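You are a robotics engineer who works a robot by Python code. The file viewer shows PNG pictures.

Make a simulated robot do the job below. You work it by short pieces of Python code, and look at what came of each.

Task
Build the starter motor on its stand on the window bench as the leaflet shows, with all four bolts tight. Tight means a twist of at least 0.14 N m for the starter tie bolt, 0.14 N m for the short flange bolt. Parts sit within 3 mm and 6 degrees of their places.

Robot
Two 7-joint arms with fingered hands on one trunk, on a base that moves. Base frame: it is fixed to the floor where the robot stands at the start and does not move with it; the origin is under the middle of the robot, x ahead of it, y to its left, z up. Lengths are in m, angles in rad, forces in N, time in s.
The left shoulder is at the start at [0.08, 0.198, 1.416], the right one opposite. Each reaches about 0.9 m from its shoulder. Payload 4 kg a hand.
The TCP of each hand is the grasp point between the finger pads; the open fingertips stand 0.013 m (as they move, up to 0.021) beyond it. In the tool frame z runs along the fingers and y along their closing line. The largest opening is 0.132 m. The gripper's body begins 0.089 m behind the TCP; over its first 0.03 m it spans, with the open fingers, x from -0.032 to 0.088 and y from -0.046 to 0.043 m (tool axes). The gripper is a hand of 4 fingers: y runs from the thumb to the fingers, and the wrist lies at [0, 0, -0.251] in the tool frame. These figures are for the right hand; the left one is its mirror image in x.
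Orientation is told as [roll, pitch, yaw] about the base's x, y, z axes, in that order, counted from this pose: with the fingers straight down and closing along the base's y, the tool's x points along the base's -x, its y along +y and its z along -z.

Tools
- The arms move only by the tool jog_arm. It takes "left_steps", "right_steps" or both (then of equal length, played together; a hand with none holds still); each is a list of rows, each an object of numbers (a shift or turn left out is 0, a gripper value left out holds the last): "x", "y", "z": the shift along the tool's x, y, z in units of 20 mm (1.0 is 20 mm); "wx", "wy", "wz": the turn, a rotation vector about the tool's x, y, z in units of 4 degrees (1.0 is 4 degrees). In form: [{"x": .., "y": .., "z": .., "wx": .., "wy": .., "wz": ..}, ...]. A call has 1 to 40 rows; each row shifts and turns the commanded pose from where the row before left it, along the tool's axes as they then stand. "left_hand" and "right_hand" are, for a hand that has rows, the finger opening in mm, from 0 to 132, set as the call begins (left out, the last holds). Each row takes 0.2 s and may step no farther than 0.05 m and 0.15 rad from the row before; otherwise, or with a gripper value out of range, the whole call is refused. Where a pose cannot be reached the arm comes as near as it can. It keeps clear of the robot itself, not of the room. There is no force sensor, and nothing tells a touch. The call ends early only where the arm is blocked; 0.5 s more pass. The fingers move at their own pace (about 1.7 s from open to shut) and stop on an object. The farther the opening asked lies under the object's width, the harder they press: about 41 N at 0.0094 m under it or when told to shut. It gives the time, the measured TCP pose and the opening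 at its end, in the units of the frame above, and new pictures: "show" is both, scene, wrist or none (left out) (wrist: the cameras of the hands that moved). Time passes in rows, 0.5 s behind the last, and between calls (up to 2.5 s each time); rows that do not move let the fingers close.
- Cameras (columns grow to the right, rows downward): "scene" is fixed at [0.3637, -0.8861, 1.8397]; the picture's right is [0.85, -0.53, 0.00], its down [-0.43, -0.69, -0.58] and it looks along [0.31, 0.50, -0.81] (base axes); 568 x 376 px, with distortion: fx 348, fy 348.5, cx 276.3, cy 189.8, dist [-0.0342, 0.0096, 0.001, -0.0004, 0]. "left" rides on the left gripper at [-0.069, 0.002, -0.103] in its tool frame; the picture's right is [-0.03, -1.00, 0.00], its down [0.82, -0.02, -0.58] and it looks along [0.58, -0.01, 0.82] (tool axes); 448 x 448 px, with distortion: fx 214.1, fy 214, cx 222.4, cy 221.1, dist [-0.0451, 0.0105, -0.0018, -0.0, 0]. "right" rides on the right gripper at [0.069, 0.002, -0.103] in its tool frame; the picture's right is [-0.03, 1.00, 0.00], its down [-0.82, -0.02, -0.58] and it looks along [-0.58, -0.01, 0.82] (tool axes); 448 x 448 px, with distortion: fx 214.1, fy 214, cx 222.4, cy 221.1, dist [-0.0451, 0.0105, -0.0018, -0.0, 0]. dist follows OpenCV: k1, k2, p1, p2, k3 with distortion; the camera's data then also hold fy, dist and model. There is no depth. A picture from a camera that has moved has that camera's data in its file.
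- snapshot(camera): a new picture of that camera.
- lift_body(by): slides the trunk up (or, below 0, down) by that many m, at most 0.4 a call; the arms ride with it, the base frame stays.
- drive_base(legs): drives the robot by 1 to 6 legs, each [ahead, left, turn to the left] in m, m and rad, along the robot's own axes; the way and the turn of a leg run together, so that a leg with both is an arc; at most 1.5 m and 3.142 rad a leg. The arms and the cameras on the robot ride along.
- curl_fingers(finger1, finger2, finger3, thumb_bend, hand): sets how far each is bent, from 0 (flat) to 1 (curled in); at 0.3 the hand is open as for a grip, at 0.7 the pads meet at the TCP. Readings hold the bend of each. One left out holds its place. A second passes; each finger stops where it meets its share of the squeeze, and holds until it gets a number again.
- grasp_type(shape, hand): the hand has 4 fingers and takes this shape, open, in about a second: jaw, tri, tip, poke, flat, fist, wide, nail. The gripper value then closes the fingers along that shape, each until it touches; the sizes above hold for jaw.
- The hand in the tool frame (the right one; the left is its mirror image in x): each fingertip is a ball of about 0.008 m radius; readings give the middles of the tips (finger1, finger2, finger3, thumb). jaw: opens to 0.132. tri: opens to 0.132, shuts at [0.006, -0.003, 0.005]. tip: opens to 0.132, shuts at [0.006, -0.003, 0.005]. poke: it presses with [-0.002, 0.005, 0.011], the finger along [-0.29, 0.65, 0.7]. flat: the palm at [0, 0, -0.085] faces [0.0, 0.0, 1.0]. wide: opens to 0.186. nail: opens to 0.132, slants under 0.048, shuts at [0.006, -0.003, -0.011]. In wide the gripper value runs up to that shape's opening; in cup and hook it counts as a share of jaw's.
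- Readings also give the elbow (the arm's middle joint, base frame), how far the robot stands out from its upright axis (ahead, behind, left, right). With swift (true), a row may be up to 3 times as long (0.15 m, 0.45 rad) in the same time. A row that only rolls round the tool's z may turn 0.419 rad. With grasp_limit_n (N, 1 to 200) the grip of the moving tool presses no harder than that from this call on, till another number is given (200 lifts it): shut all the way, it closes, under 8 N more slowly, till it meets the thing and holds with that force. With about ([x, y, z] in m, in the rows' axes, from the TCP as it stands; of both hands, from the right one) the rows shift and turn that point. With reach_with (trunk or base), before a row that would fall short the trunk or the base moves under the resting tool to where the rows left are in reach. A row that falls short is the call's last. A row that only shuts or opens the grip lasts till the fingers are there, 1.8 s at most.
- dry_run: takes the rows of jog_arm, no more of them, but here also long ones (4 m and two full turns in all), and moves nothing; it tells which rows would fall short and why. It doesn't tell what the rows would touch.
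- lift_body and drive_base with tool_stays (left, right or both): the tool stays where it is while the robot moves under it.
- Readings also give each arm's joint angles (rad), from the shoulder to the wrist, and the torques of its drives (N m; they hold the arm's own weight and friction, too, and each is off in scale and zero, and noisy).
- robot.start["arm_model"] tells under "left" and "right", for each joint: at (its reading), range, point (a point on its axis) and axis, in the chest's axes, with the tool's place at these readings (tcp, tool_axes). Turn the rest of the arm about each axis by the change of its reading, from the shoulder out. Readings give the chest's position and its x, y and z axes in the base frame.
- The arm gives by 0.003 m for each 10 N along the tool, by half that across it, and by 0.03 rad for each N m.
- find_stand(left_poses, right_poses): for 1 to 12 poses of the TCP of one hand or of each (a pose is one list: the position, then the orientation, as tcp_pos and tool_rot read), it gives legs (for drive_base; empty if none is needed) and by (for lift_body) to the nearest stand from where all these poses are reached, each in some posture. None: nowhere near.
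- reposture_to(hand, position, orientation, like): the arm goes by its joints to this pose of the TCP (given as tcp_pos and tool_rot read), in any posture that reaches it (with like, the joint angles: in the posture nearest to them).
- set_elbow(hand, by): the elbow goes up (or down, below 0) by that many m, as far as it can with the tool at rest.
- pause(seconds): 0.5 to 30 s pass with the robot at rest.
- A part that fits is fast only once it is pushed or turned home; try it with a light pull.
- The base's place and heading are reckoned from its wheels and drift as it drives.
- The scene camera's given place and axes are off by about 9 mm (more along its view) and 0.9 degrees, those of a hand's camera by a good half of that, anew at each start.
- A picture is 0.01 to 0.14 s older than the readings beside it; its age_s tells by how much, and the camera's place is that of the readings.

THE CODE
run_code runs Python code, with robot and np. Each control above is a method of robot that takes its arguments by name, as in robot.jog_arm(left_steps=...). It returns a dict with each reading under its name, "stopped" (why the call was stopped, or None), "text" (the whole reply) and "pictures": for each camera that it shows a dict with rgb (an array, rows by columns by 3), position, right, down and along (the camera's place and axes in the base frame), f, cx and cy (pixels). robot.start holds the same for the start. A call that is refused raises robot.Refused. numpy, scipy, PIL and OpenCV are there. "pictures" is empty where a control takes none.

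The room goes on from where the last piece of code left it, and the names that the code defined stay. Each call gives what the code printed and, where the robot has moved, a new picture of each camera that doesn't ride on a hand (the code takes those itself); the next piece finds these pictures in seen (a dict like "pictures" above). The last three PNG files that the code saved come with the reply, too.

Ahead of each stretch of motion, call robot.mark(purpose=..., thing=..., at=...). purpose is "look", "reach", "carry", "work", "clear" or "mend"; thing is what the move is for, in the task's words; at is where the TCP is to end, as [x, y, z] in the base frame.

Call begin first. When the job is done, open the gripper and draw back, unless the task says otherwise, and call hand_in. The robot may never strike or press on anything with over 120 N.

Request:
begin()

```text
The code runs in /workdir/runs/start0.
t: 0.0
left_tcp_pos: [0.3095, 0.0692, 1.0763]
left_tool_rot: [-0.002, -0.002, 0.0]
left_grip_width: 0.1317
left_shape: jaw
left_bend: [0.3, 0.3, 0.3, 0.3]
left_fingertips: [[-0.0175, 0.0736, 0.0051], [0.018, 0.0727, 0.0048], [0.0175, -0.0746, 0.0045], [-0.0183, -0.0737, 0.0055]]
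left_joint angles: [-0.508, -1.072, 1.66, 1.475, 1.847, 2.861, -2.358]
left_joint torques: [-0.08, 2.98, 11.79, 4.43, -0.04, -0.1, 0.04]
left_elbow: [0.0596, 0.2088, 1.2149]
right_tcp_pos: [0.3362, -0.1953, 1.0207]
right_tool_rot: [0.001, -0.001, 0.002]
right_grip_width: 0.1316
right_shape: jaw
right_bend: [0.3, 0.3, 0.3, 0.3]
right_fingertips: [[0.0174, 0.074, 0.0053], [-0.0176, 0.0741, 0.0055], [-0.0175, -0.0746, 0.0049], [0.0179, -0.0741, 0.0052]]
right_joint angles: [-0.01, -0.951, 1.36, 1.593, 2.023, 2.665, 0.463]
right_joint torques: [-0.44, 2.15, 9.24, 5.95, -0.02, 0.04, 0.04]
right_elbow: [0.0439, -0.1986, 1.177]
trunk travel left (down, up): [-0.825, 0.015]
robot x, y, heading: [-0.0022, 0.0005, -0.0]
stands out: [0.404, 0.275, 0.346, 0.278]
chest position: [0.0009, -0.0006, 1.4149]
chest axes: [[1.0, 0.0, -0.0006], [0.0, 1.0, 0.0001], [0.0006, -0.0001, 1.0]]
at 0 s; pictures: scene
```

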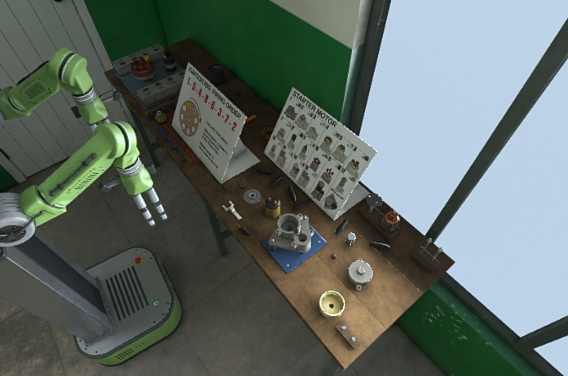

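```python
import numpy as np, cv2, json
from PIL import Image
print(robot.start.keys())
for k,v in robot.start.items():
    if k not in ('pictures','text'): print(k, v)
s=robot.snapshot(camera='scene')
print(s.keys())
p=s['pictures']['scene']
print({k:v for k,v in p.items() if k!='rgb'})
im=Image.fromarray(p['rgb']); im.resize((1704,1128),Image.LANCZOS).save('scene_big.png')
l=robot.snapshot(camera='left')['pictures']['left']
r=robot.snapshot(camera='right')['pictures']['right']
Image.fromarray(np.hstack([l['rgb'],r['rgb']])).save('hands.png')
```

```text
dict_keys(['stopped', 'text', 't', 'left_tcp_pos', 'left_tool_rot', 'left_grip_width', 'left_shape', 'left_bend', 'left_fingertips', 'left_joint angles', 'left_joint torques', 'left_elbow', 'right_tcp_pos', 'right_tool_rot', 'right_grip_width', 'right_shape', 'right_bend', 'right_fingertips', 'right_joint angles', 'right_joint torques', 'right_elbow', 'trunk travel left (down, up)', 'robot x, y, heading', 'stands out', 'chest position', 'chest axes', 'pictures', 'arm_model'])
stopped None
t 0.0
left_tcp_pos [0.3095, 0.0692, 1.0763]
left_tool_rot [-0.002, -0.002, 0.0]
left_grip_width 0.1317
left_shape jaw
left_bend [0.3, 0.3, 0.3, 0.3]
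left_fingertips [[-0.0175, 0.0736, 0.0051], [0.018, 0.0727, 0.0048], [0.0175, -0.0746, 0.0045], [-0.0183, -0.0737, 0.0055]]
left_joint angles [-0.508, -1.072, 1.66, 1.475, 1.847, 2.861, -2.358]
left_joint torques [-0.08, 2.98, 11.79, 4.43, -0.04, -0.1, 0.04]
left_elbow [0.0596, 0.2088, 1.2149]
right_tcp_pos [0.3362, -0.1953, 1.0207]
right_tool_rot [0.001, -0.001, 0.002]
right_grip_width 0.1316
right_shape jaw
right_bend [0.3, 0.3, 0.3, 0.3]
right_fingertips [[0.0174, 0.074, 0.0053], [-0.0176, 0.0741, 0.0055], [-0.0175, -0.0746, 0.0049], [0.0179, -0.0741, 0.0052]]
right_joint angles [-0.01, -0.951, 1.36, 1.593, 2.023, 2.665, 0.463]
right_joint torques [-0.44, 2.15, 9.24, 5.95, -0.02, 0.04, 0.04]
right_elbow [0.0439, -0.1986, 1.177]
trunk travel left (down, up) [-0.825, 0.015]
robot x, y, heading [-0.0022, 0.0005, -0.0]
stands out [0.404, 0.275, 0.346, 0.278]
chest position [0.0009, -0.0006, 1.4149]
chest axes [[1.0, 0.0, -0.0006], [0.0, 1.0, 0.0001], [0.0006, -0.0001, 1.0]]
arm_model {'left': {'at': [-0.50754, -1.07163, 1.65998, 1.47533, 1.84708, 2.8599, -2.35811], 'range': [[-1.8675, 1.8675], [-1.15192, 2.16421], [-0.45379, 1.65806], [0.03491, 2.56563], [-2.86234, 2.86234], [-2.86234, 2.86234], [-3.00197, 3.00197]], 'point': [[0.0791, 0.1977, 0.1002], [0.0792, 0.1977, 0.0002], [-0.0496, 0.2694, -0.0803], [0.0581, 0.2095, -0.2], [0.1481, 0.1594, -0.1854], [0.3078, 0.0706, -0.0872], [0.3081, 0.0704, -0.1572]], 'axis': [[-0.0006, 0.0001, 1.0], [-0.4861, -0.8739, -0.0002], [-0.4861, -0.8739, -0.0002], [-0.4861, -0.8739, -0.0002], [-0.7696, 0.4281, -0.4737], [-0.6151, 0.6122, 0.4968], [-0.0036, 0.0019, 1.0]], 'slides': [False, False, False, False, False, False, False], 'tcp': [0.3087, 0.0701, -0.3385], 'tool_axes': [[-1.0, 0.0003, -0.0036], [0.0003, 1.0, -0.0019], [0.0036, -0.0019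, -1.0]]}, 'right': {'at': [-0.01082, -0.95208, 1.35891, 1.59331, 2.02319, 2.66477, 0.46304], 'range': [[-1.8675, 1.8675], [-1.15192, 2.16421], [-0.45379, 1.65806], [0.03491, 2.56563], [-2.86234, 2.86234], [-2.86234, 2.86234], [-3.00197, 3.00197]], 'point': [[0.0791, -0.1973, 0.1003], [0.0792, -0.1973, 0.0002], [-0.0576, -0.1988, -0.0973], [0.042, -0.1978, -0.2372], [0.1458, -0.1966, -0.2292], [0.3344, -0.1946, -0.1428], [0.3344, -0.1946, -0.2128]], 'axis': [[0.0006, -0.0001, -1.0], [0.0109, -0.9999, 0.0001], [0.0109, -0.9999, 0.0001], [0.0109, -0.9999, 0.0001], [0.9089, 0.01, 0.4168], [0.7751, 0.3868, -0.4996], [0.0008, -0.0001, -1.0]], 'slides': [False, False, False, False, False, False, False], 'tcp': [0.3346, -0.1946, -0.3941], 'tool_axes': [[-1.0, -0.0001, -0.0008], [-0.0001, 1.0, -0.0001], [0.0008, -0.0001, -1.0]]}}
dict_keys(['stopped', 'text', 'taken', 'pictures'])
{'position': array([ 0.3637, -0.8861,  1.8397]), 'right': array([ 0.8499, -0.5269,  0.    ]), 'down': array([-0.4281, -0.6905, -0.583 ]), 'along': array([ 0.3072,  0.4955, -0.8125]), 'f': 348.0, 'cx': 276.3, 'cy': 189.8, 'fy': 348.5, 'dist': array([-0.0342,  0.0096,  0.001 , -0.0004,  0.    ]), 'model': 'radial', 'age_s': 0.082}
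at 0 s; pictures: scene_big.png, hands.png
```

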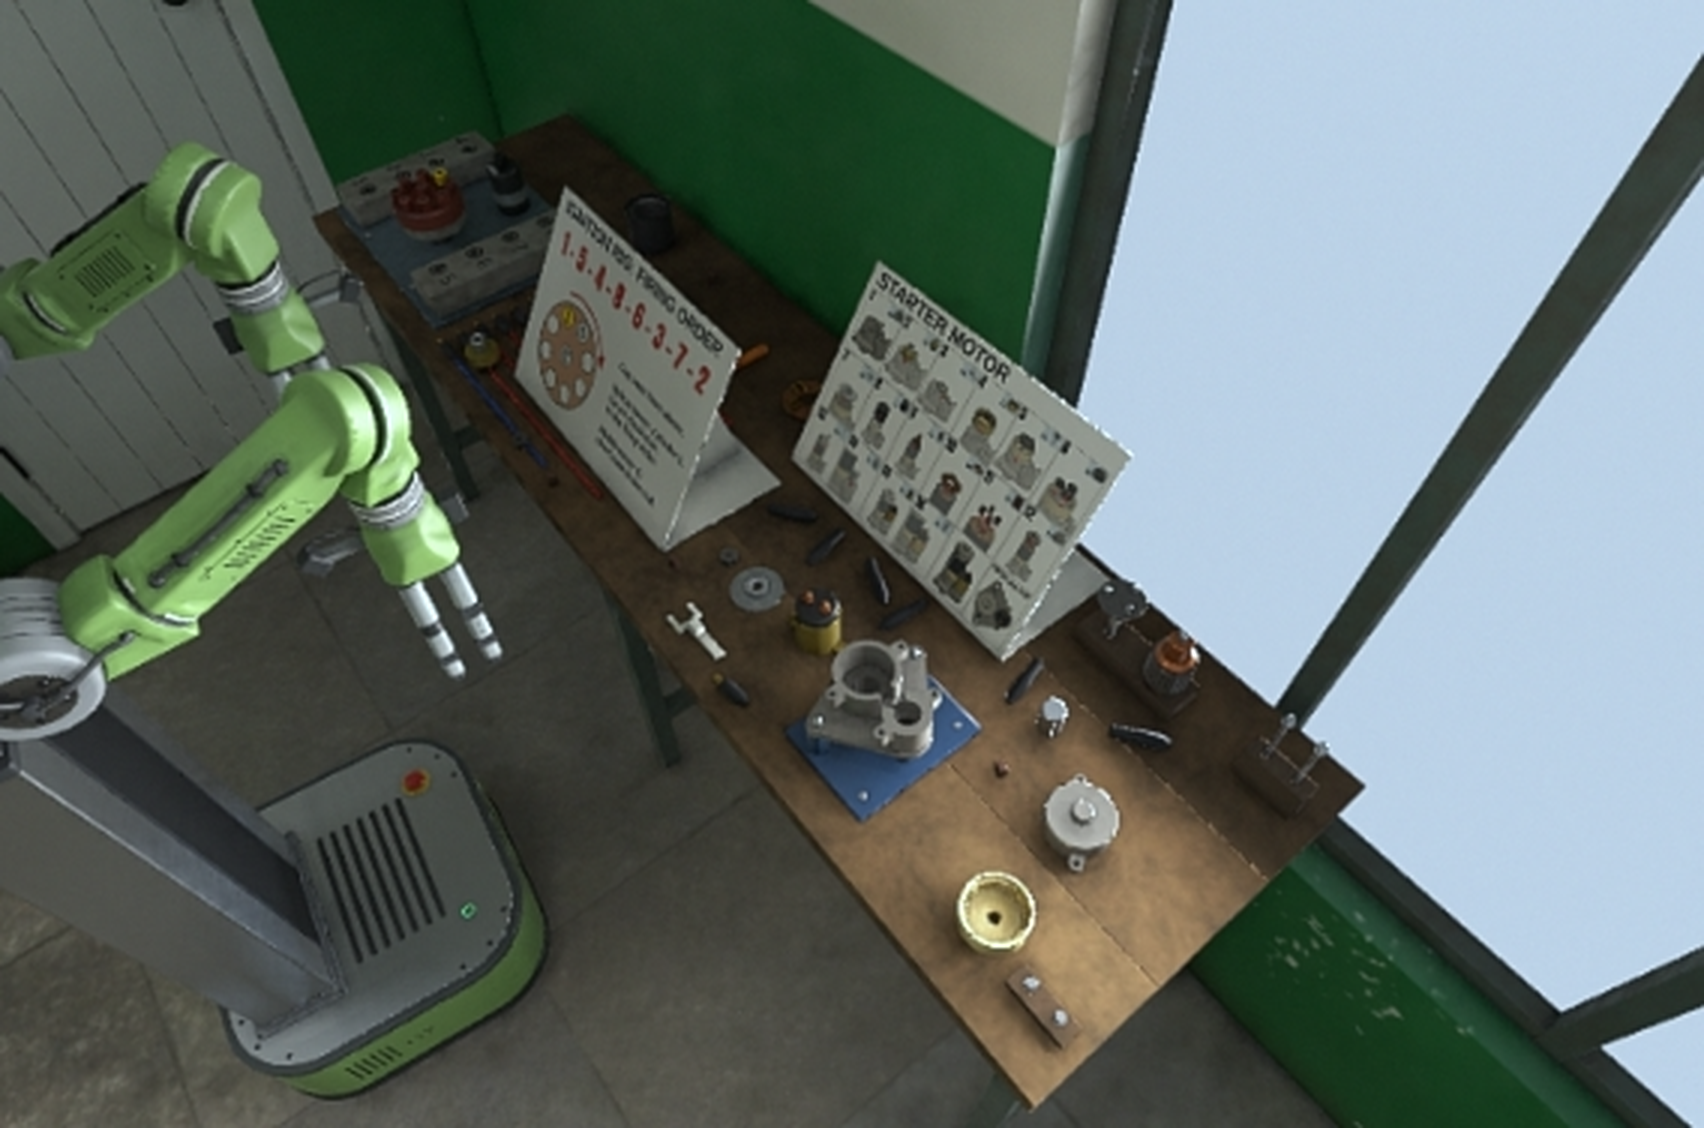

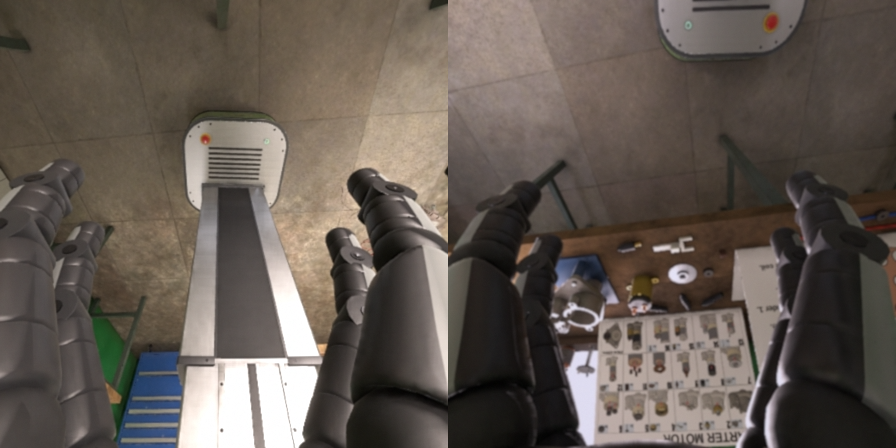

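```python
def snap(cam,n=1):
    ps=[robot.snapshot(camera=cam)['pictures'][cam] for _ in range(n)]
    p=dict(ps[-1]); p['rgb']=np.mean([q['rgb'].astype(float) for q in ps],0).round().astype(np.uint8)
    return p
def crop(p,x0,y0,x1,y1,s,name,gamma=1.0):
    rgb=p['rgb'] if isinstance(p,dict) else p
    a=rgb[y0:y1,x0:x1]
    if gamma!=1: a=(255*(a/255.)**gamma).astype(np.uint8)
    im=Image.fromarray(a).resize((int((x1-x0)*s),int((y1-y0)*s)),Image.BICUBIC)
    if name: im.save(name)
    return im
S0=snap('scene',8)
crop(S0,255,80,390,230,8,'a.png',0.8)
crop(S0,205,150,350,290,8,'b.png',0.7)
crop(S0,300,180,465,370,6,'c.png',0.7)
```

```text
at 0 s; pictures: a.png, b.png, c.png
```

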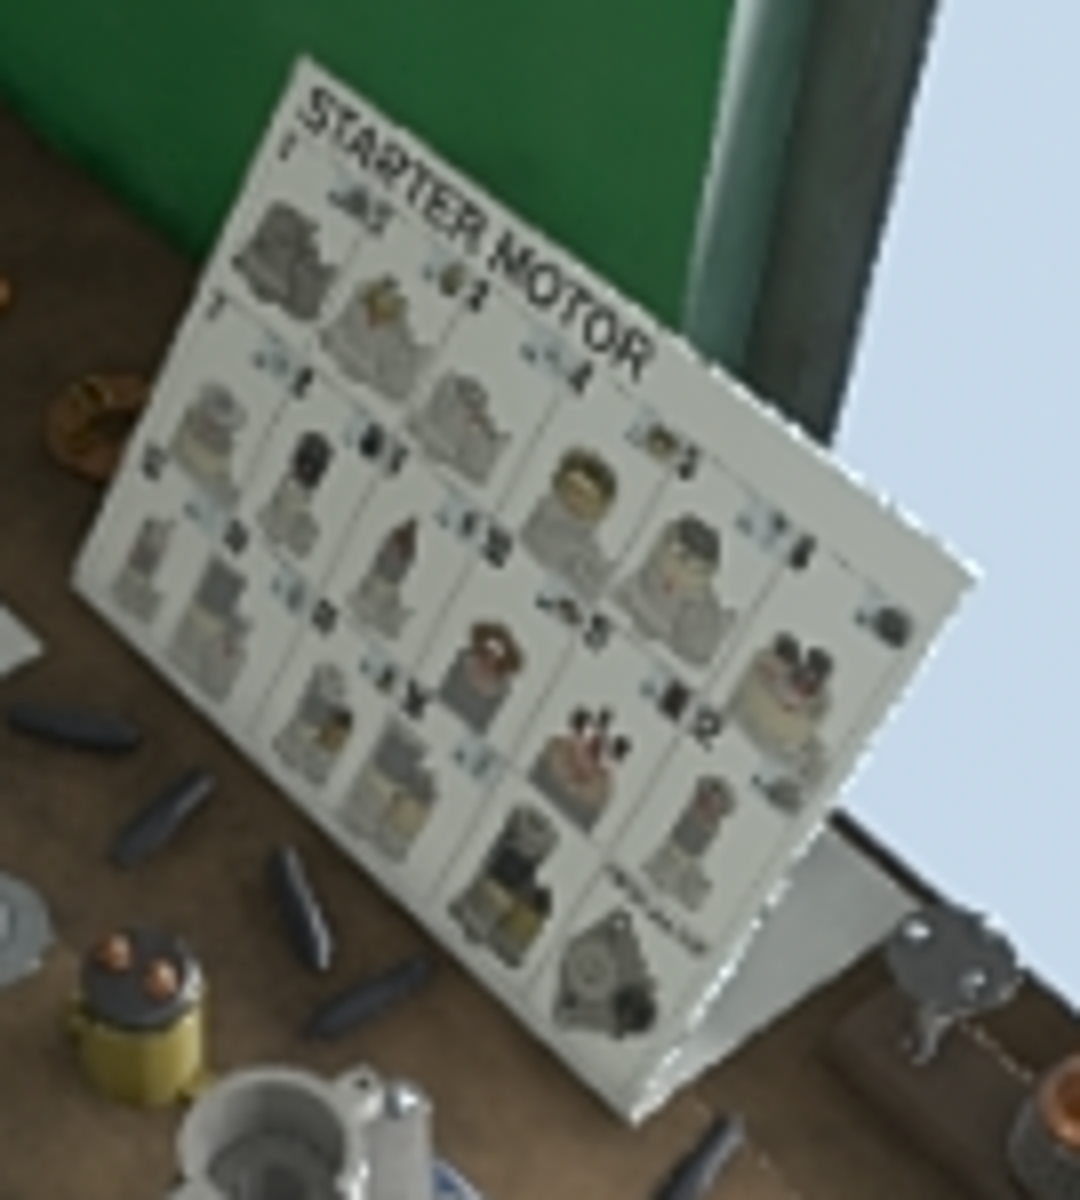

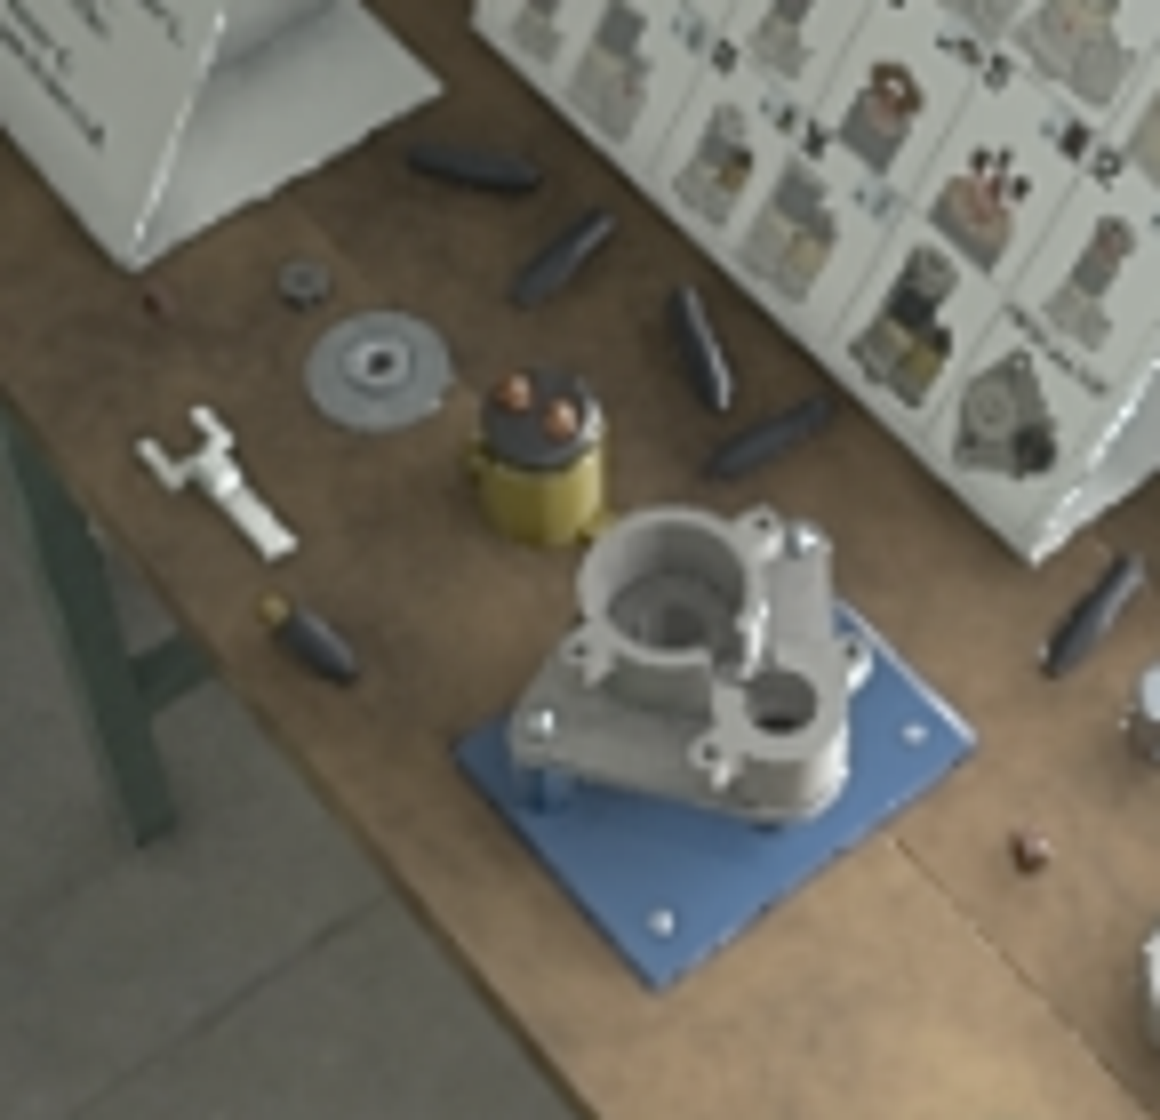

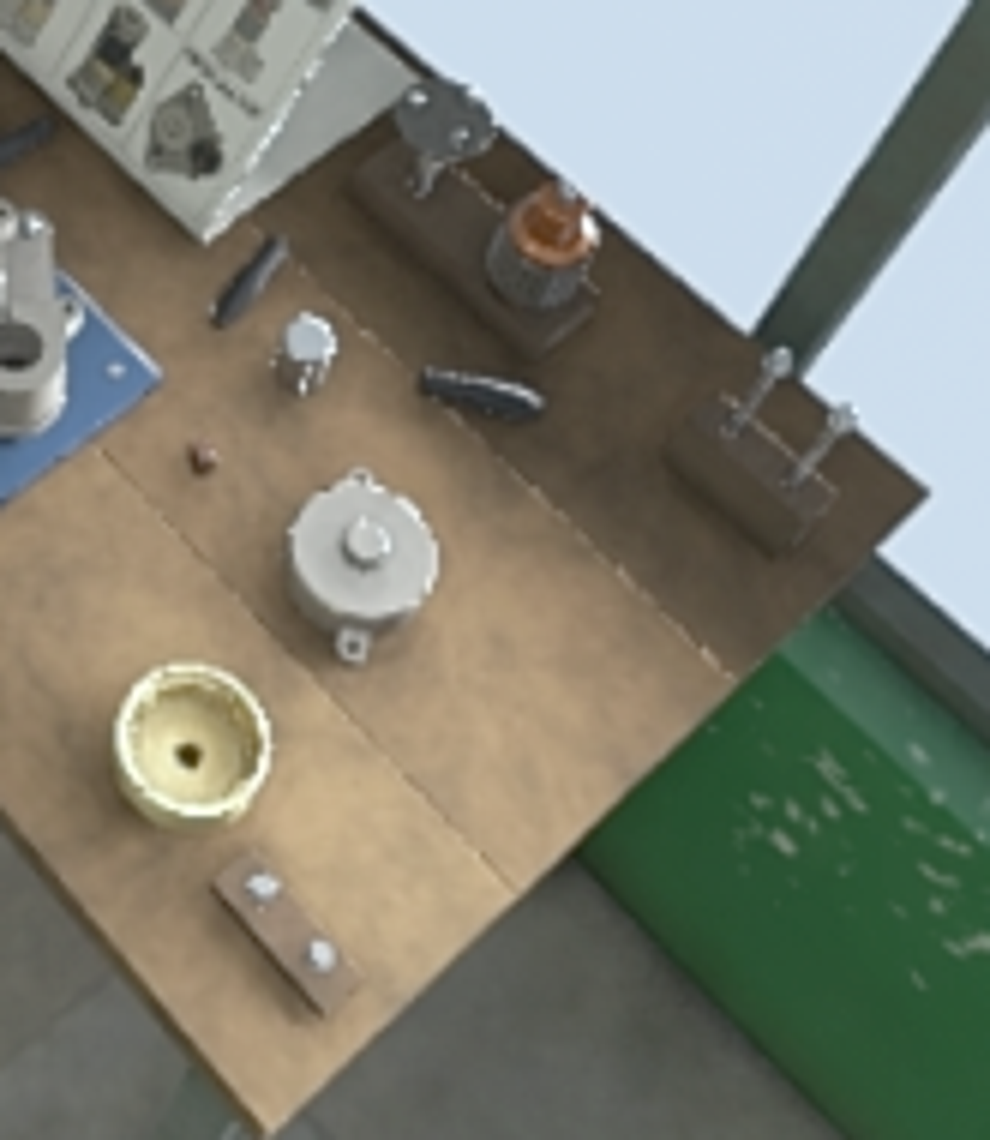

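```python
from scipy.spatial.transform import Rotation as Rot
def K(p): return np.array([[p['f'],0,p['cx']],[0,p.get('fy',p['f']),p['cy']],[0,0,1.]])
def Rc(p):
    M=np.array([p['right'],p['down'],p['along']],float).T
    U,_,Vt=np.linalg.svd(M); return U@Vt
def ray(p,uv):
    n=cv2.undistortPoints(np.array([[uv]],float),K(p),np.array(p['dist'],float))[0,0]
    d=Rc(p)@np.array([n[0],n[1],1.]); return np.array(p['position'],float),d/np.linalg.norm(d)
def onz(p,uv,z):
    o,d=ray(p,uv); return o+d*(z-o[2])/d[2]
def proj(p,X):
    X=np.atleast_2d(np.array(X,float)); c=(X-p['position'])@Rc(p)
    uv,_=cv2.projectPoints(c.reshape(-1,1,3),np.zeros(3),np.zeros(3),K(p),np.array(p['dist'],float))
    return uv.reshape(-1,2)
def tri(obs):
    A=np.zeros((3,3));b=np.zeros(3)
    for p,uv in obs:
        o,d=ray(p,uv);M=np.eye(3)-np.outer(d,d);A+=M;b+=M@o
    X=np.linalg.solve(A,b)
    return X,[np.round(proj(p,X)[0]-uv,1) for p,uv in obs]
R0=snap('right',6)
print({k:v for k,v in R0.items() if k!='rgb'})
crop(R0,90,200,330,448,5,'a.png',0.8)
```

```text
{'position': array([ 0.2653, -0.1936,  1.125 ]), 'right': array([2.570e-02, 9.997e-01, 1.000e-04]), 'down': array([ 0.817 , -0.021 ,  0.5762]), 'along': array([ 0.576 , -0.0147, -0.8173]), 'f': 214.1, 'cx': 222.4, 'cy': 221.1, 'fy': 214.0, 'dist': array([-0.0451,  0.0105, -0.0018, -0.    ,  0.    ]), 'model': 'radial', 'age_s': 0.04}
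at 0 s; pictures: a.png
```

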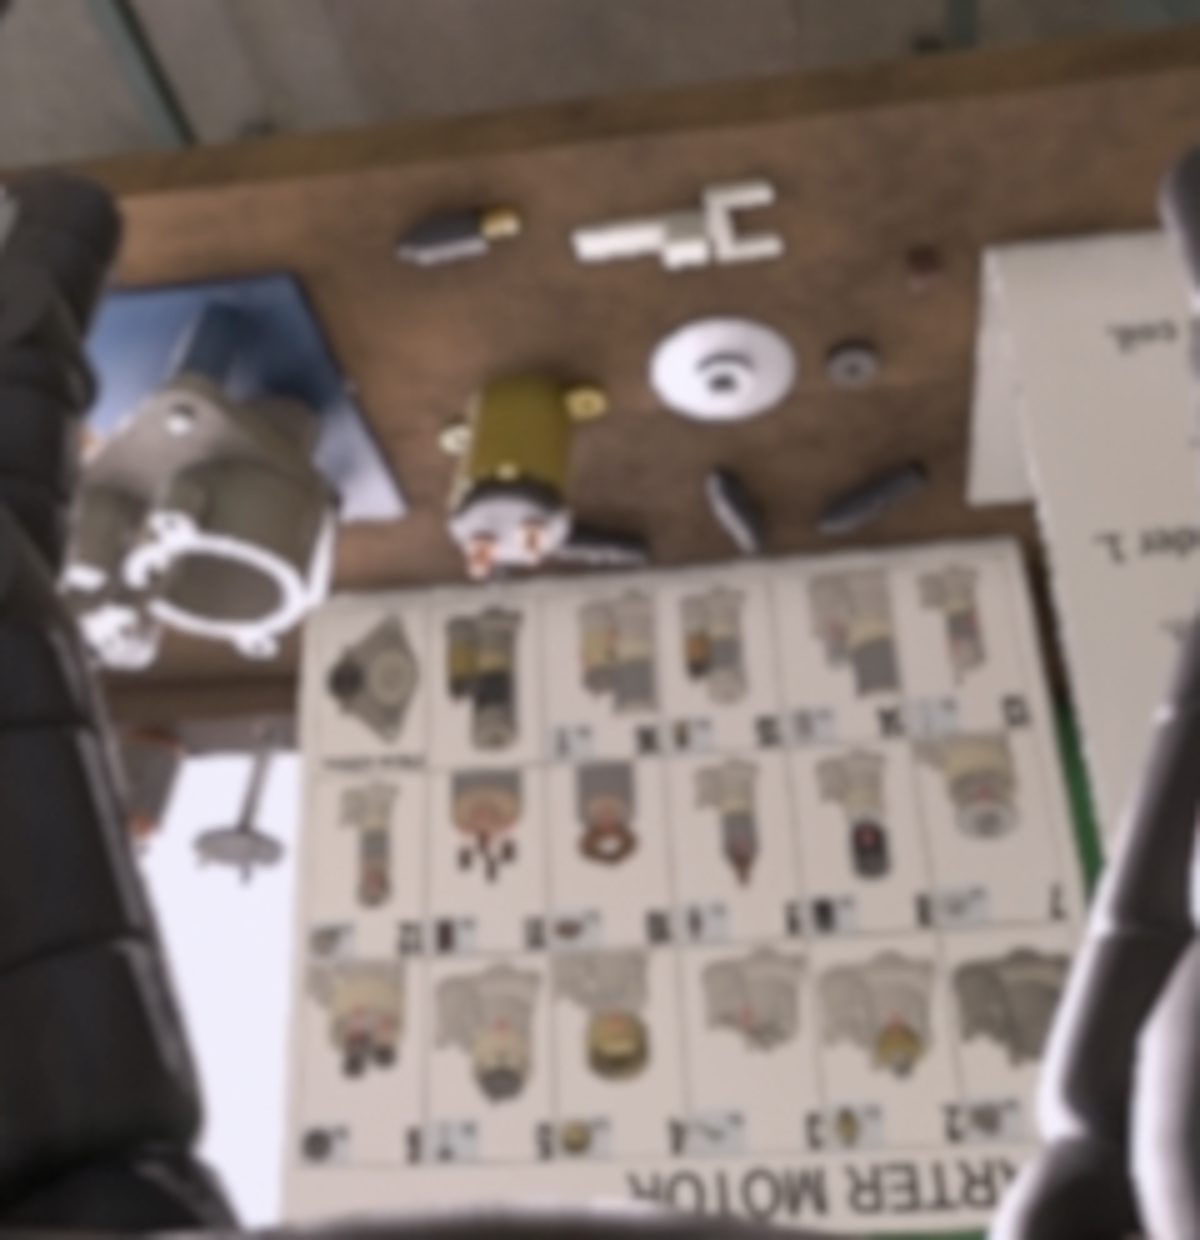

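```python
def uc(X,Y,x0,y0,s): return np.array([x0+(X+.5)/s-.5,y0+(Y+.5)/s-.5])
np.set_printoptions(precision=4,suppress=True,linewidth=150)
for n,a,b in [('fork',(575,245),(285,550)),('disc',(722,380),(378,362)),('gear',(852,365),(302,280)),('lbl',(1018,538),(470,20)),('ign',(988,247),(133,272)),('plate',(293,272),(455,745)),('bolt',(181,418),(540,722))]:
    print(n,tri([(R0,uc(*a,90,200,5)),(S0,uc(*b,205,150,8))]))
print('ltr',tri([(R0,uc(280,1220,90,200,5)),(S0,uc(978,575,255,80,8))]))
for n,uv in [('c_near',(344,369)),('c_far',(454,262)),('c_leftnear',(105,72)),('c_leftfar',(190,38)),('lbl',(263.8,152.5)),('lbr',(334.4,220.6)),('stand',(294,243)),('yellow',(331,308)),('cap',(360,276)),('sb',(349,336)),('tb',(428,260)),('arm',(388,228))]:
    print(n,onz(S0,uv,0.82))
```

```text
fork (array([ 0.6041, -0.2498,  0.7443]), [array([-2.2, -2.8]), array([ 0.5, -2.3])])
disc (array([ 0.69  , -0.1824,  0.7526]), [array([-3. , -3.1]), array([ 0.1, -2.9])])
gear (array([ 0.6829, -0.1171,  0.7502]), [array([-3.6, -3.3]), array([-0.2, -3.1])])
lbl (array([ 0.8383, -0.0094,  0.7504]), [array([-4.4, -3.3]), array([-0.9, -3.5])])
ign (array([ 0.6189, -0.0544,  0.7325]), [array([-4.3, -3.5]), array([-0.3, -3.3])])
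plate (array([ 0.6163, -0.3835,  0.7512]), [array([-1.1, -1.6]), array([ 0.4, -1.3])])
bolt (array([ 0.6376, -0.4217,  0.8185]), [array([-1.9, -2.5]), array([ 0.6, -2.1])])
ltr (array([ 1.0292, -0.4173,  1.0203]), [array([-2.1, -3.3]), array([-0.3, -2.8])])
c_near [ 0.5944 -0.855   0.82  ]
c_far [ 1.0798 -0.7993  0.82  ]
c_leftnear [0.4147 0.768  0.82  ]
c_leftfar [0.8824 0.8208 0.82  ]
lbl [ 0.8022 -0.0861  0.82  ]
lbr [ 0.8492 -0.4774  0.82  ]
stand [ 0.6862 -0.4753  0.82  ]
yellow [ 0.6619 -0.7073  0.82  ]
cap [ 0.7964 -0.6763  0.82  ]
sb [ 0.6578 -0.7963  0.82  ]
tb [ 1.0143 -0.7502  0.82  ]
arm [ 0.9849 -0.5955  0.82  ]
at 0 s; pictures: none, as the robot has not moved
```

```python
crop(S0,100,30,230,180,8,'a.png',0.5)
crop(S0,180,50,300,200,8,'b.png',0.5)
crop(R0,290,170,448,448,4,'c.png',0.7)
```

```text
at 0 s; pictures: a.png, b.png, c.png
```

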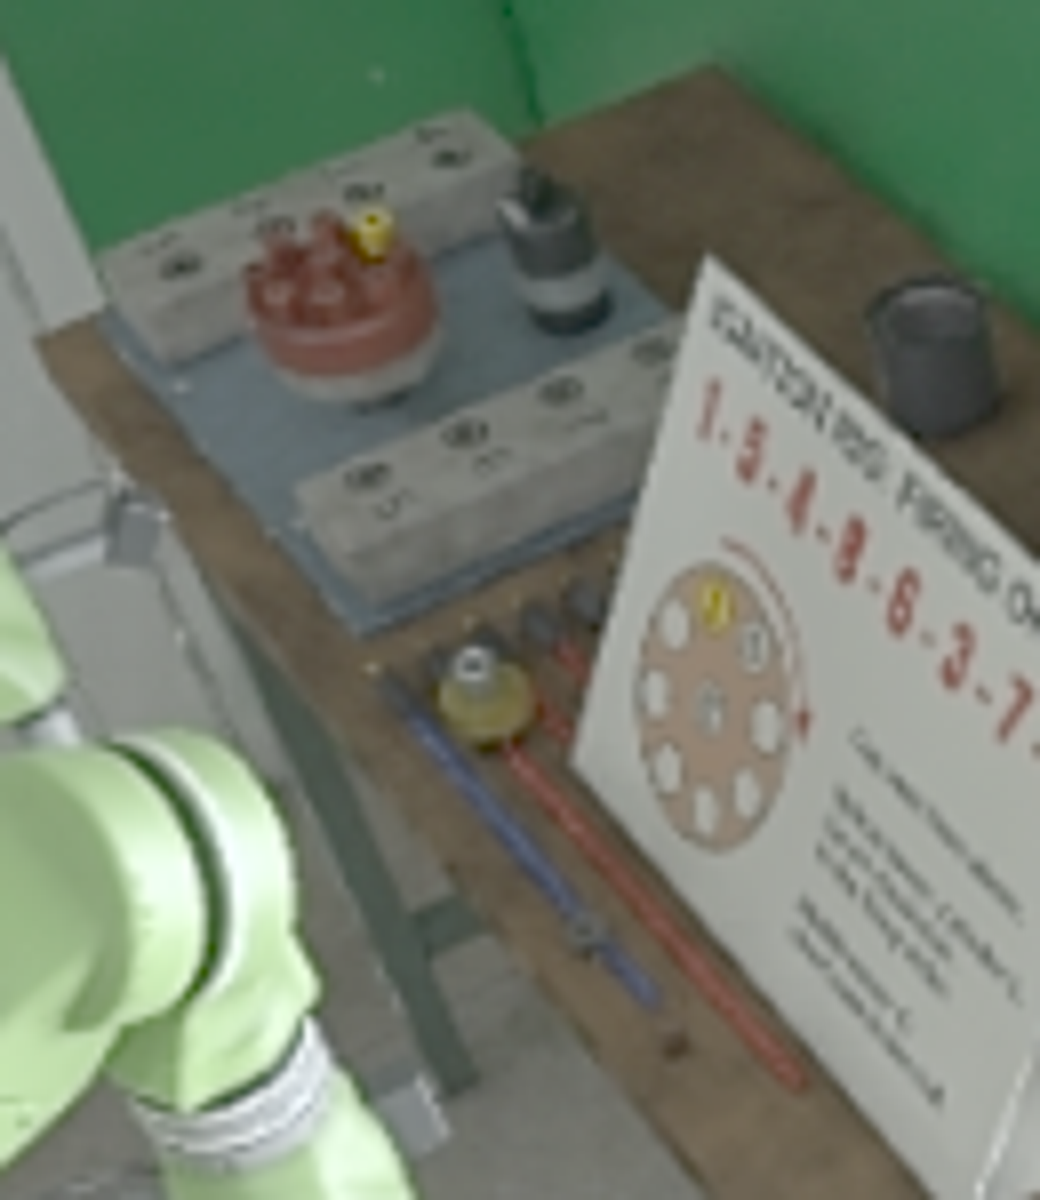

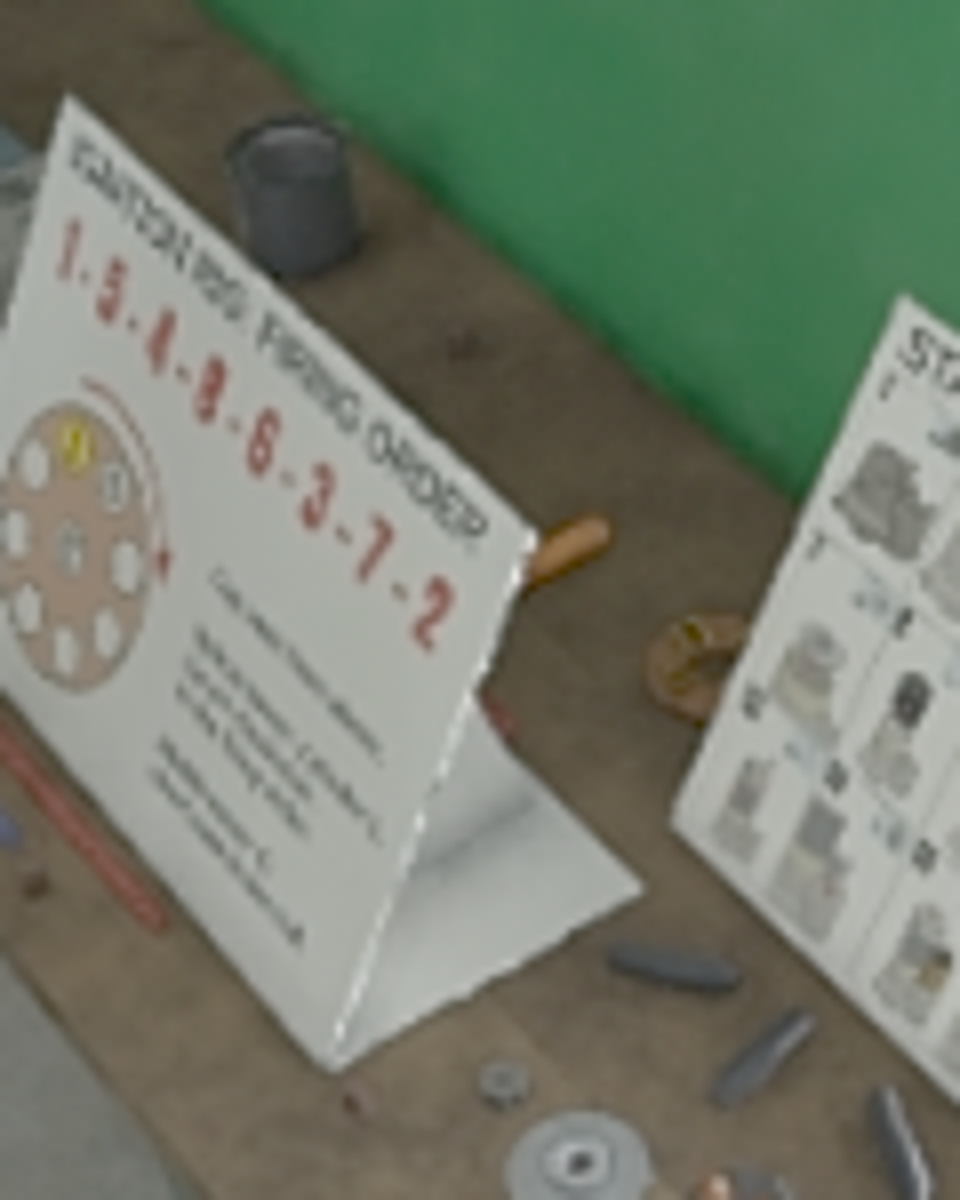

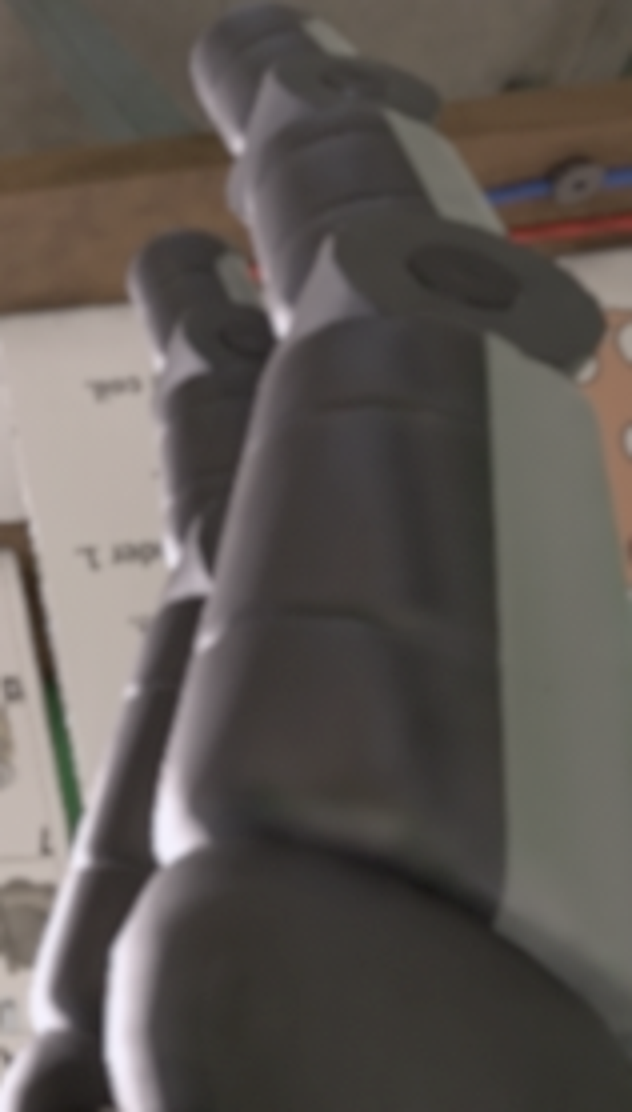

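```python
ZT=0.745
for n,uv,h in [('c_near',(344,369),0),('c_far',(454,262),0),('c_leftnear',(105,72),0),('c_leftfar',(190,38),0),('lbl',(263.8,152.5),0),('lbr',(334.4,220.6),0),('stand',(294,243),0),('ring',(331,303),.04),('cap',(360,272),.04),('sb',(349,336),.02),('tb',(428,255),.03),('armature',(388,228),.03),('carrier',(371,209),.03),('plunger',(351,242),0),('pinion',(161,120),0),('planet2',(173,147),.01),('planet1',(242.8,185),.01),('yoke',(217,80),0),('holder',(267,133),.01),('br1',(184,160),0),('br2',(224,188),0),('br3',(334,257),0),('br4',(238,93),0),('fork',(234,212),0),('disc',(252,196),0),('sol',(272.5,213),0),('ign_br',(221.6,184),0),('ign_bl',(171.5,126),0)]:
    print(n,onz(S0,uv,ZT+h))
AM=robot.start['arm_model']
def fk_chest(side,q,full=False):
    m=AM[side]; R=np.eye(3); t=np.zeros(3); pts=[];axs=[]
    for i in range(7):
        a=np.array(m['axis'][i]);a=a/np.linalg.norm(a);p=np.array(m['point'][i])
        pts.append(R@p+t);axs.append(R@a)
        Ri=Rot.from_rotvec(a*(q[i]-m['at'][i])).as_matrix()
        t=t+R@(p-Ri@p); R=R@Ri
    T=np.array(m['tool_axes']).T
    P=R@np.array(m['tcp'])+t
    return (P,R@T,np.array(pts),np.array(axs)) if full else (P,R@T)
R00=np.diag([-1.,1,-1])
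def rpy2R(r): return Rot.from_euler('xyz',r).as_matrix()@R00
def R2rpy(R): return Rot.from_matrix(R@R00.T).as_euler('xyz')
print(fk_chest('left',robot.start['left_joint angles']))
print(robot.dry_run(left_steps=[{'wz':45}])['text'])
print(robot.dry_run(left_steps=[{'wz':-45}])['text'])
```

```text
c_near [ 0.6113 -0.8527  0.745 ]
c_far [ 1.1325 -0.7929  0.745 ]
c_leftnear [0.4184 0.8896 0.745 ]
c_leftfar [0.9205 0.9464 0.745 ]
lbl [ 0.8344 -0.0273  0.745 ]
lbr [ 0.8849 -0.4473  0.745 ]
stand [ 0.7099 -0.445   0.745 ]
ring [ 0.6812 -0.6891  0.785 ]
cap [ 0.8199 -0.6587  0.785 ]
sb [ 0.6737 -0.7914  0.765 ]
tb [ 1.0563 -0.7313  0.775 ]
armature [ 1.0124 -0.5827  0.775 ]
carrier [ 1.0135 -0.4908  0.775 ]
plunger [ 0.8817 -0.5473  0.745 ]
pinion [0.5377 0.3898 0.745 ]
planet2 [0.5202 0.1943 0.755 ]
planet1 [ 0.6755 -0.1367  0.755 ]
yoke [0.8821 0.5164 0.745 ]
holder [0.8995 0.0549 0.755 ]
br1 [0.5331 0.1116 0.745 ]
br2 [ 0.6093 -0.104   0.745 ]
br3 [ 0.7965 -0.5612  0.745 ]
br4 [0.9241 0.3708 0.745 ]
fork [ 0.5912 -0.2218  0.745 ]
disc [ 0.6833 -0.1943  0.745 ]
sol [ 0.7102 -0.3006  0.745 ]
ign_br [ 0.6101 -0.0817  0.745 ]
ign_bl [0.5639 0.3276 0.745 ]
(array([ 0.3083,  0.0699, -0.3387]), array([[-1.    ,  0.0001,  0.0024],
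       [ 0.0001,  1.    , -0.0022],
       [-0.0024, -0.0022, -1.    ]]))
left hand would fall short: row 1 (row 1: joint 3, 7 at its end (1 is at the shoulder); short by 0.002 m and 2.443 rad; another posture of the arm reaches the last pose; with reach_with the robot looks for a place from which the rows are in reach)
left fingertips at the last pose, as now bent (base frame): [[0.291, -0.004, 1.072], [0.327, -0.004, 1.072], [0.327, 0.144, 1.072], [0.291, 0.144, 1.072]]
every row is in reach
left fingertips at the last pose, as now bent (base frame): [[0.291, -0.004, 1.072], [0.327, -0.004, 1.072], [0.327, 0.144, 1.072], [0.291, 0.144, 1.072]]
at 0 s; pictures: scene
```

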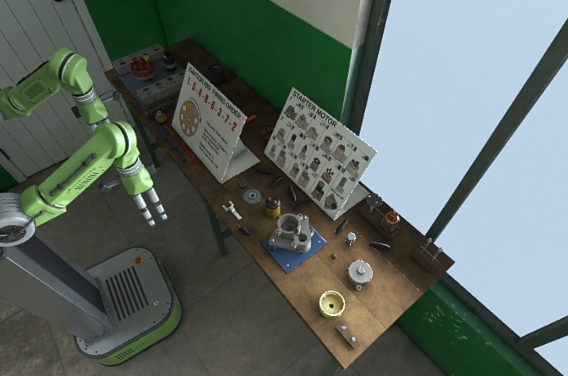

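```python
TH=0.115
Bm=Rot.from_euler('z',TH).as_matrix()
def b2w(u,v,z): return Bm@np.array([u,v,z])
def w2b(P): return np.array(P)@Bm
for n,uv in [('midleg',(223,254)),('leftleg',(157,166))]:
    print(n,w2b(onz(S0,uv,0)))
for n,uv in [('leg r',(116,162)),('leg mid',(276,136))]:
    print(n,w2b(onz(R0,uv,0)))
L0=snap('left',6)
for uv in [(230,118),(185,160),(286,160),(200,188),(262,188)]:
    print(onz(L0,uv,0.28))
crop(S0,60,180,360,376,4,'a.png',0.5)
crop(R0,0,0,448,260,3,'b.png',0.7)
```

```text
midleg [ 0.5571 -0.0526  0.    ]
leftleg [0.562  0.7795 0.    ]
leg r [ 0.5565 -0.852   0.    ]
leg mid [0.5438 0.0081 0.    ]
[0.2342 0.0362 0.28  ]
[0.0636 0.222  0.28  ]
[ 0.0747 -0.2121  0.28  ]
[-0.0679  0.1621  0.28  ]
[-0.0609 -0.1256  0.28  ]
at 0 s; pictures: a.png, b.png
```

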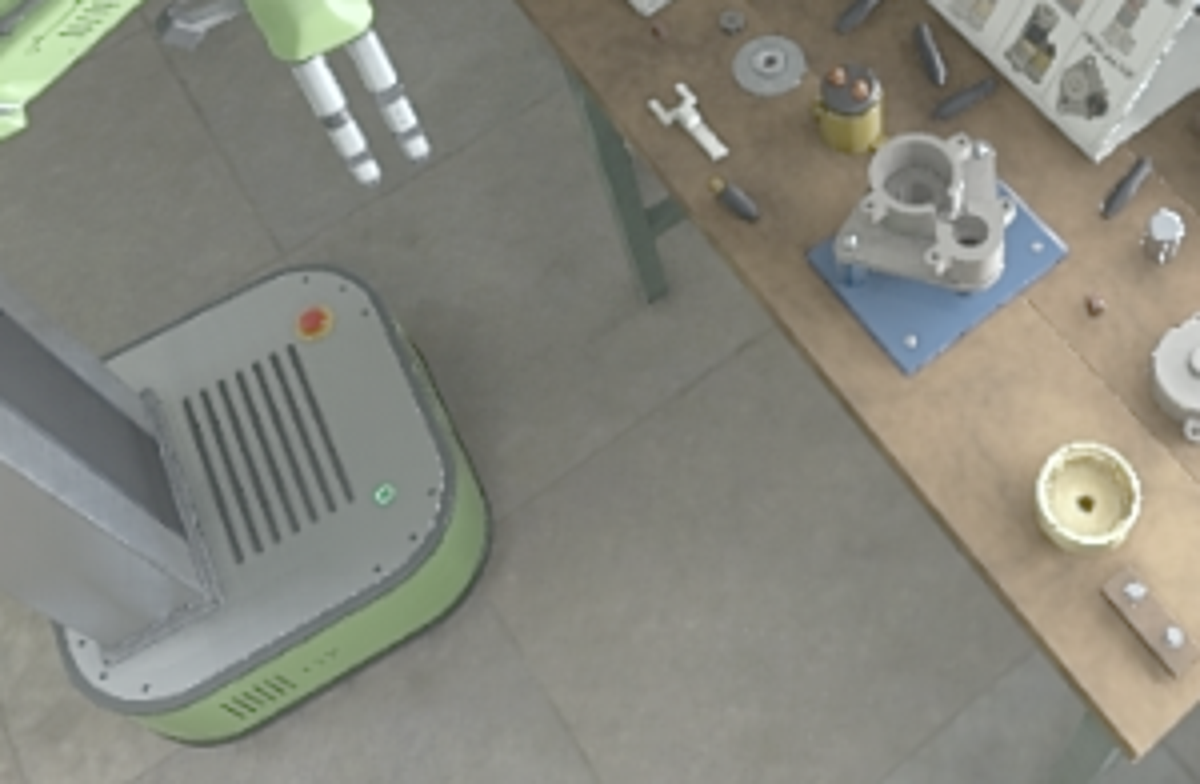

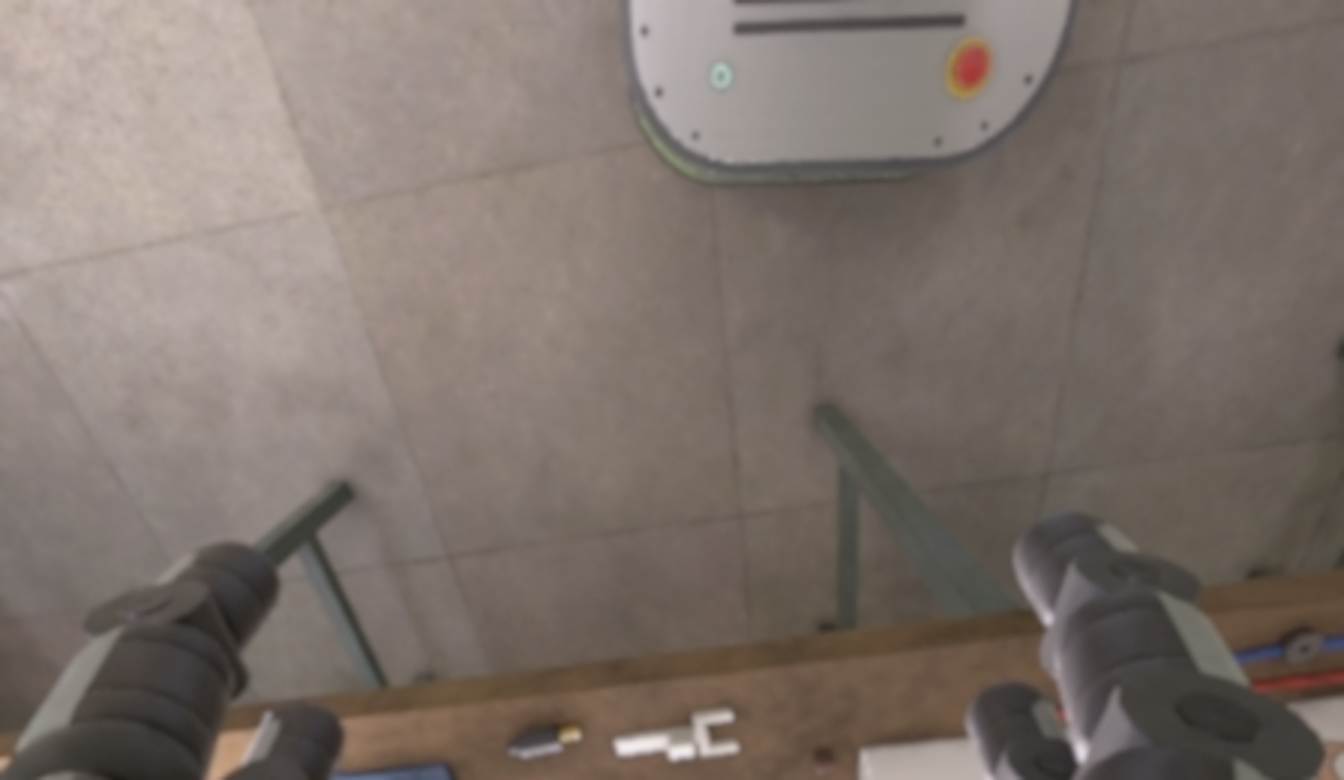

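```python
import pickle,os
ST={'r':robot.start}
LOG=[]
def upd(r):
    ST['r']=r
    if r.get('stopped'): print('STOPPED:',r['stopped'])
    return r
def pose(side):
    r=ST['r']; return np.array(r[side+'_tcp_pos'],float), rpy2R(r[side+'_tool_rot'])
def bpose(): return np.array(ST['r']['robot x, y, heading'])
def leg_to(u,v,th=TH,frm=None):
    x,y,h=bpose() if frm is None else frm
    W=b2w(u,v,0); d=Rot.from_euler('z',-h).apply(W-np.array([x,y,0]))[:2]; a=th-h
    if abs(a)>1e-4:
        V=np.array([[np.sin(a)/a,-(1-np.cos(a))/a],[(1-np.cos(a))/a,np.sin(a)/a]]); d=np.linalg.solve(V,d)
    return [float(d[0]),float(d[1]),float(a)]
robot.mark(purpose='look',thing='leaflet',at=[float(x) for x in b2w(0.6,-0.35,1.076)])
r=upd(robot.drive_base(legs=[leg_to(0.29,-0.42)]))
print(r['text'])
R1=snap('right',4);L1=snap('left',4)
crop(np.hstack([L1['rgb'],R1['rgb']]),0,0,896,448,2,'a.png',0.8)
```

```text
t: 3.2
left_tcp_pos: [0.6382, -0.2818, 1.0762]
left_tool_rot: [-0.004, -0.005, 0.109]
left_grip_width: 0.1317
left_shape: jaw
left_bend: [0.3, 0.3, 0.3, 0.3]
left_fingertips: [[-0.0175, 0.0736, 0.0051], [0.018, 0.0727, 0.0048], [0.0175, -0.0746, 0.0045], [-0.0183, -0.0737, 0.0055]]
left_joint angles: [-0.506, -1.072, 1.66, 1.475, 1.847, 2.861, -2.358]
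left_joint torques: [0.01, 3.26, 12.12, 4.53, 0.08, -0.09, 0.02]
left_elbow: [0.3779, -0.1745, 1.2145]
right_tcp_pos: [0.6931, -0.5412, 1.0216]
right_tool_rot: [-0.003, 0.002, 0.109]
right_grip_width: 0.1316
right_shape: jaw
right_bend: [0.3, 0.3, 0.3, 0.3]
right_fingertips: [[0.0174, 0.074, 0.0053], [-0.0176, 0.0741, 0.0055], [-0.0175, -0.0746, 0.0049], [0.0179, -0.0741, 0.0052]]
right_joint angles: [-0.01, -0.953, 1.36, 1.592, 2.023, 2.667, 0.461]
right_joint torques: [-0.23, 2.64, 9.47, 5.71, -0.06, -0.04, 0.06]
right_elbow: [0.4015, -0.5788, 1.1751]
trunk travel left (down, up): [-0.825, 0.015]
robot x, y, heading: [0.3412, -0.3849, 0.109]
stands out: [0.403, 0.275, 0.349, 0.276]
chest position: [0.3388, -0.3844, 1.4143]
chest axes: [[0.9942, 0.1075, 0.0007], [-0.1075, 0.9942, -0.0016], [-0.0008, 0.0015, 1.0]]
at 3 s; pictures: scene, a.png
```

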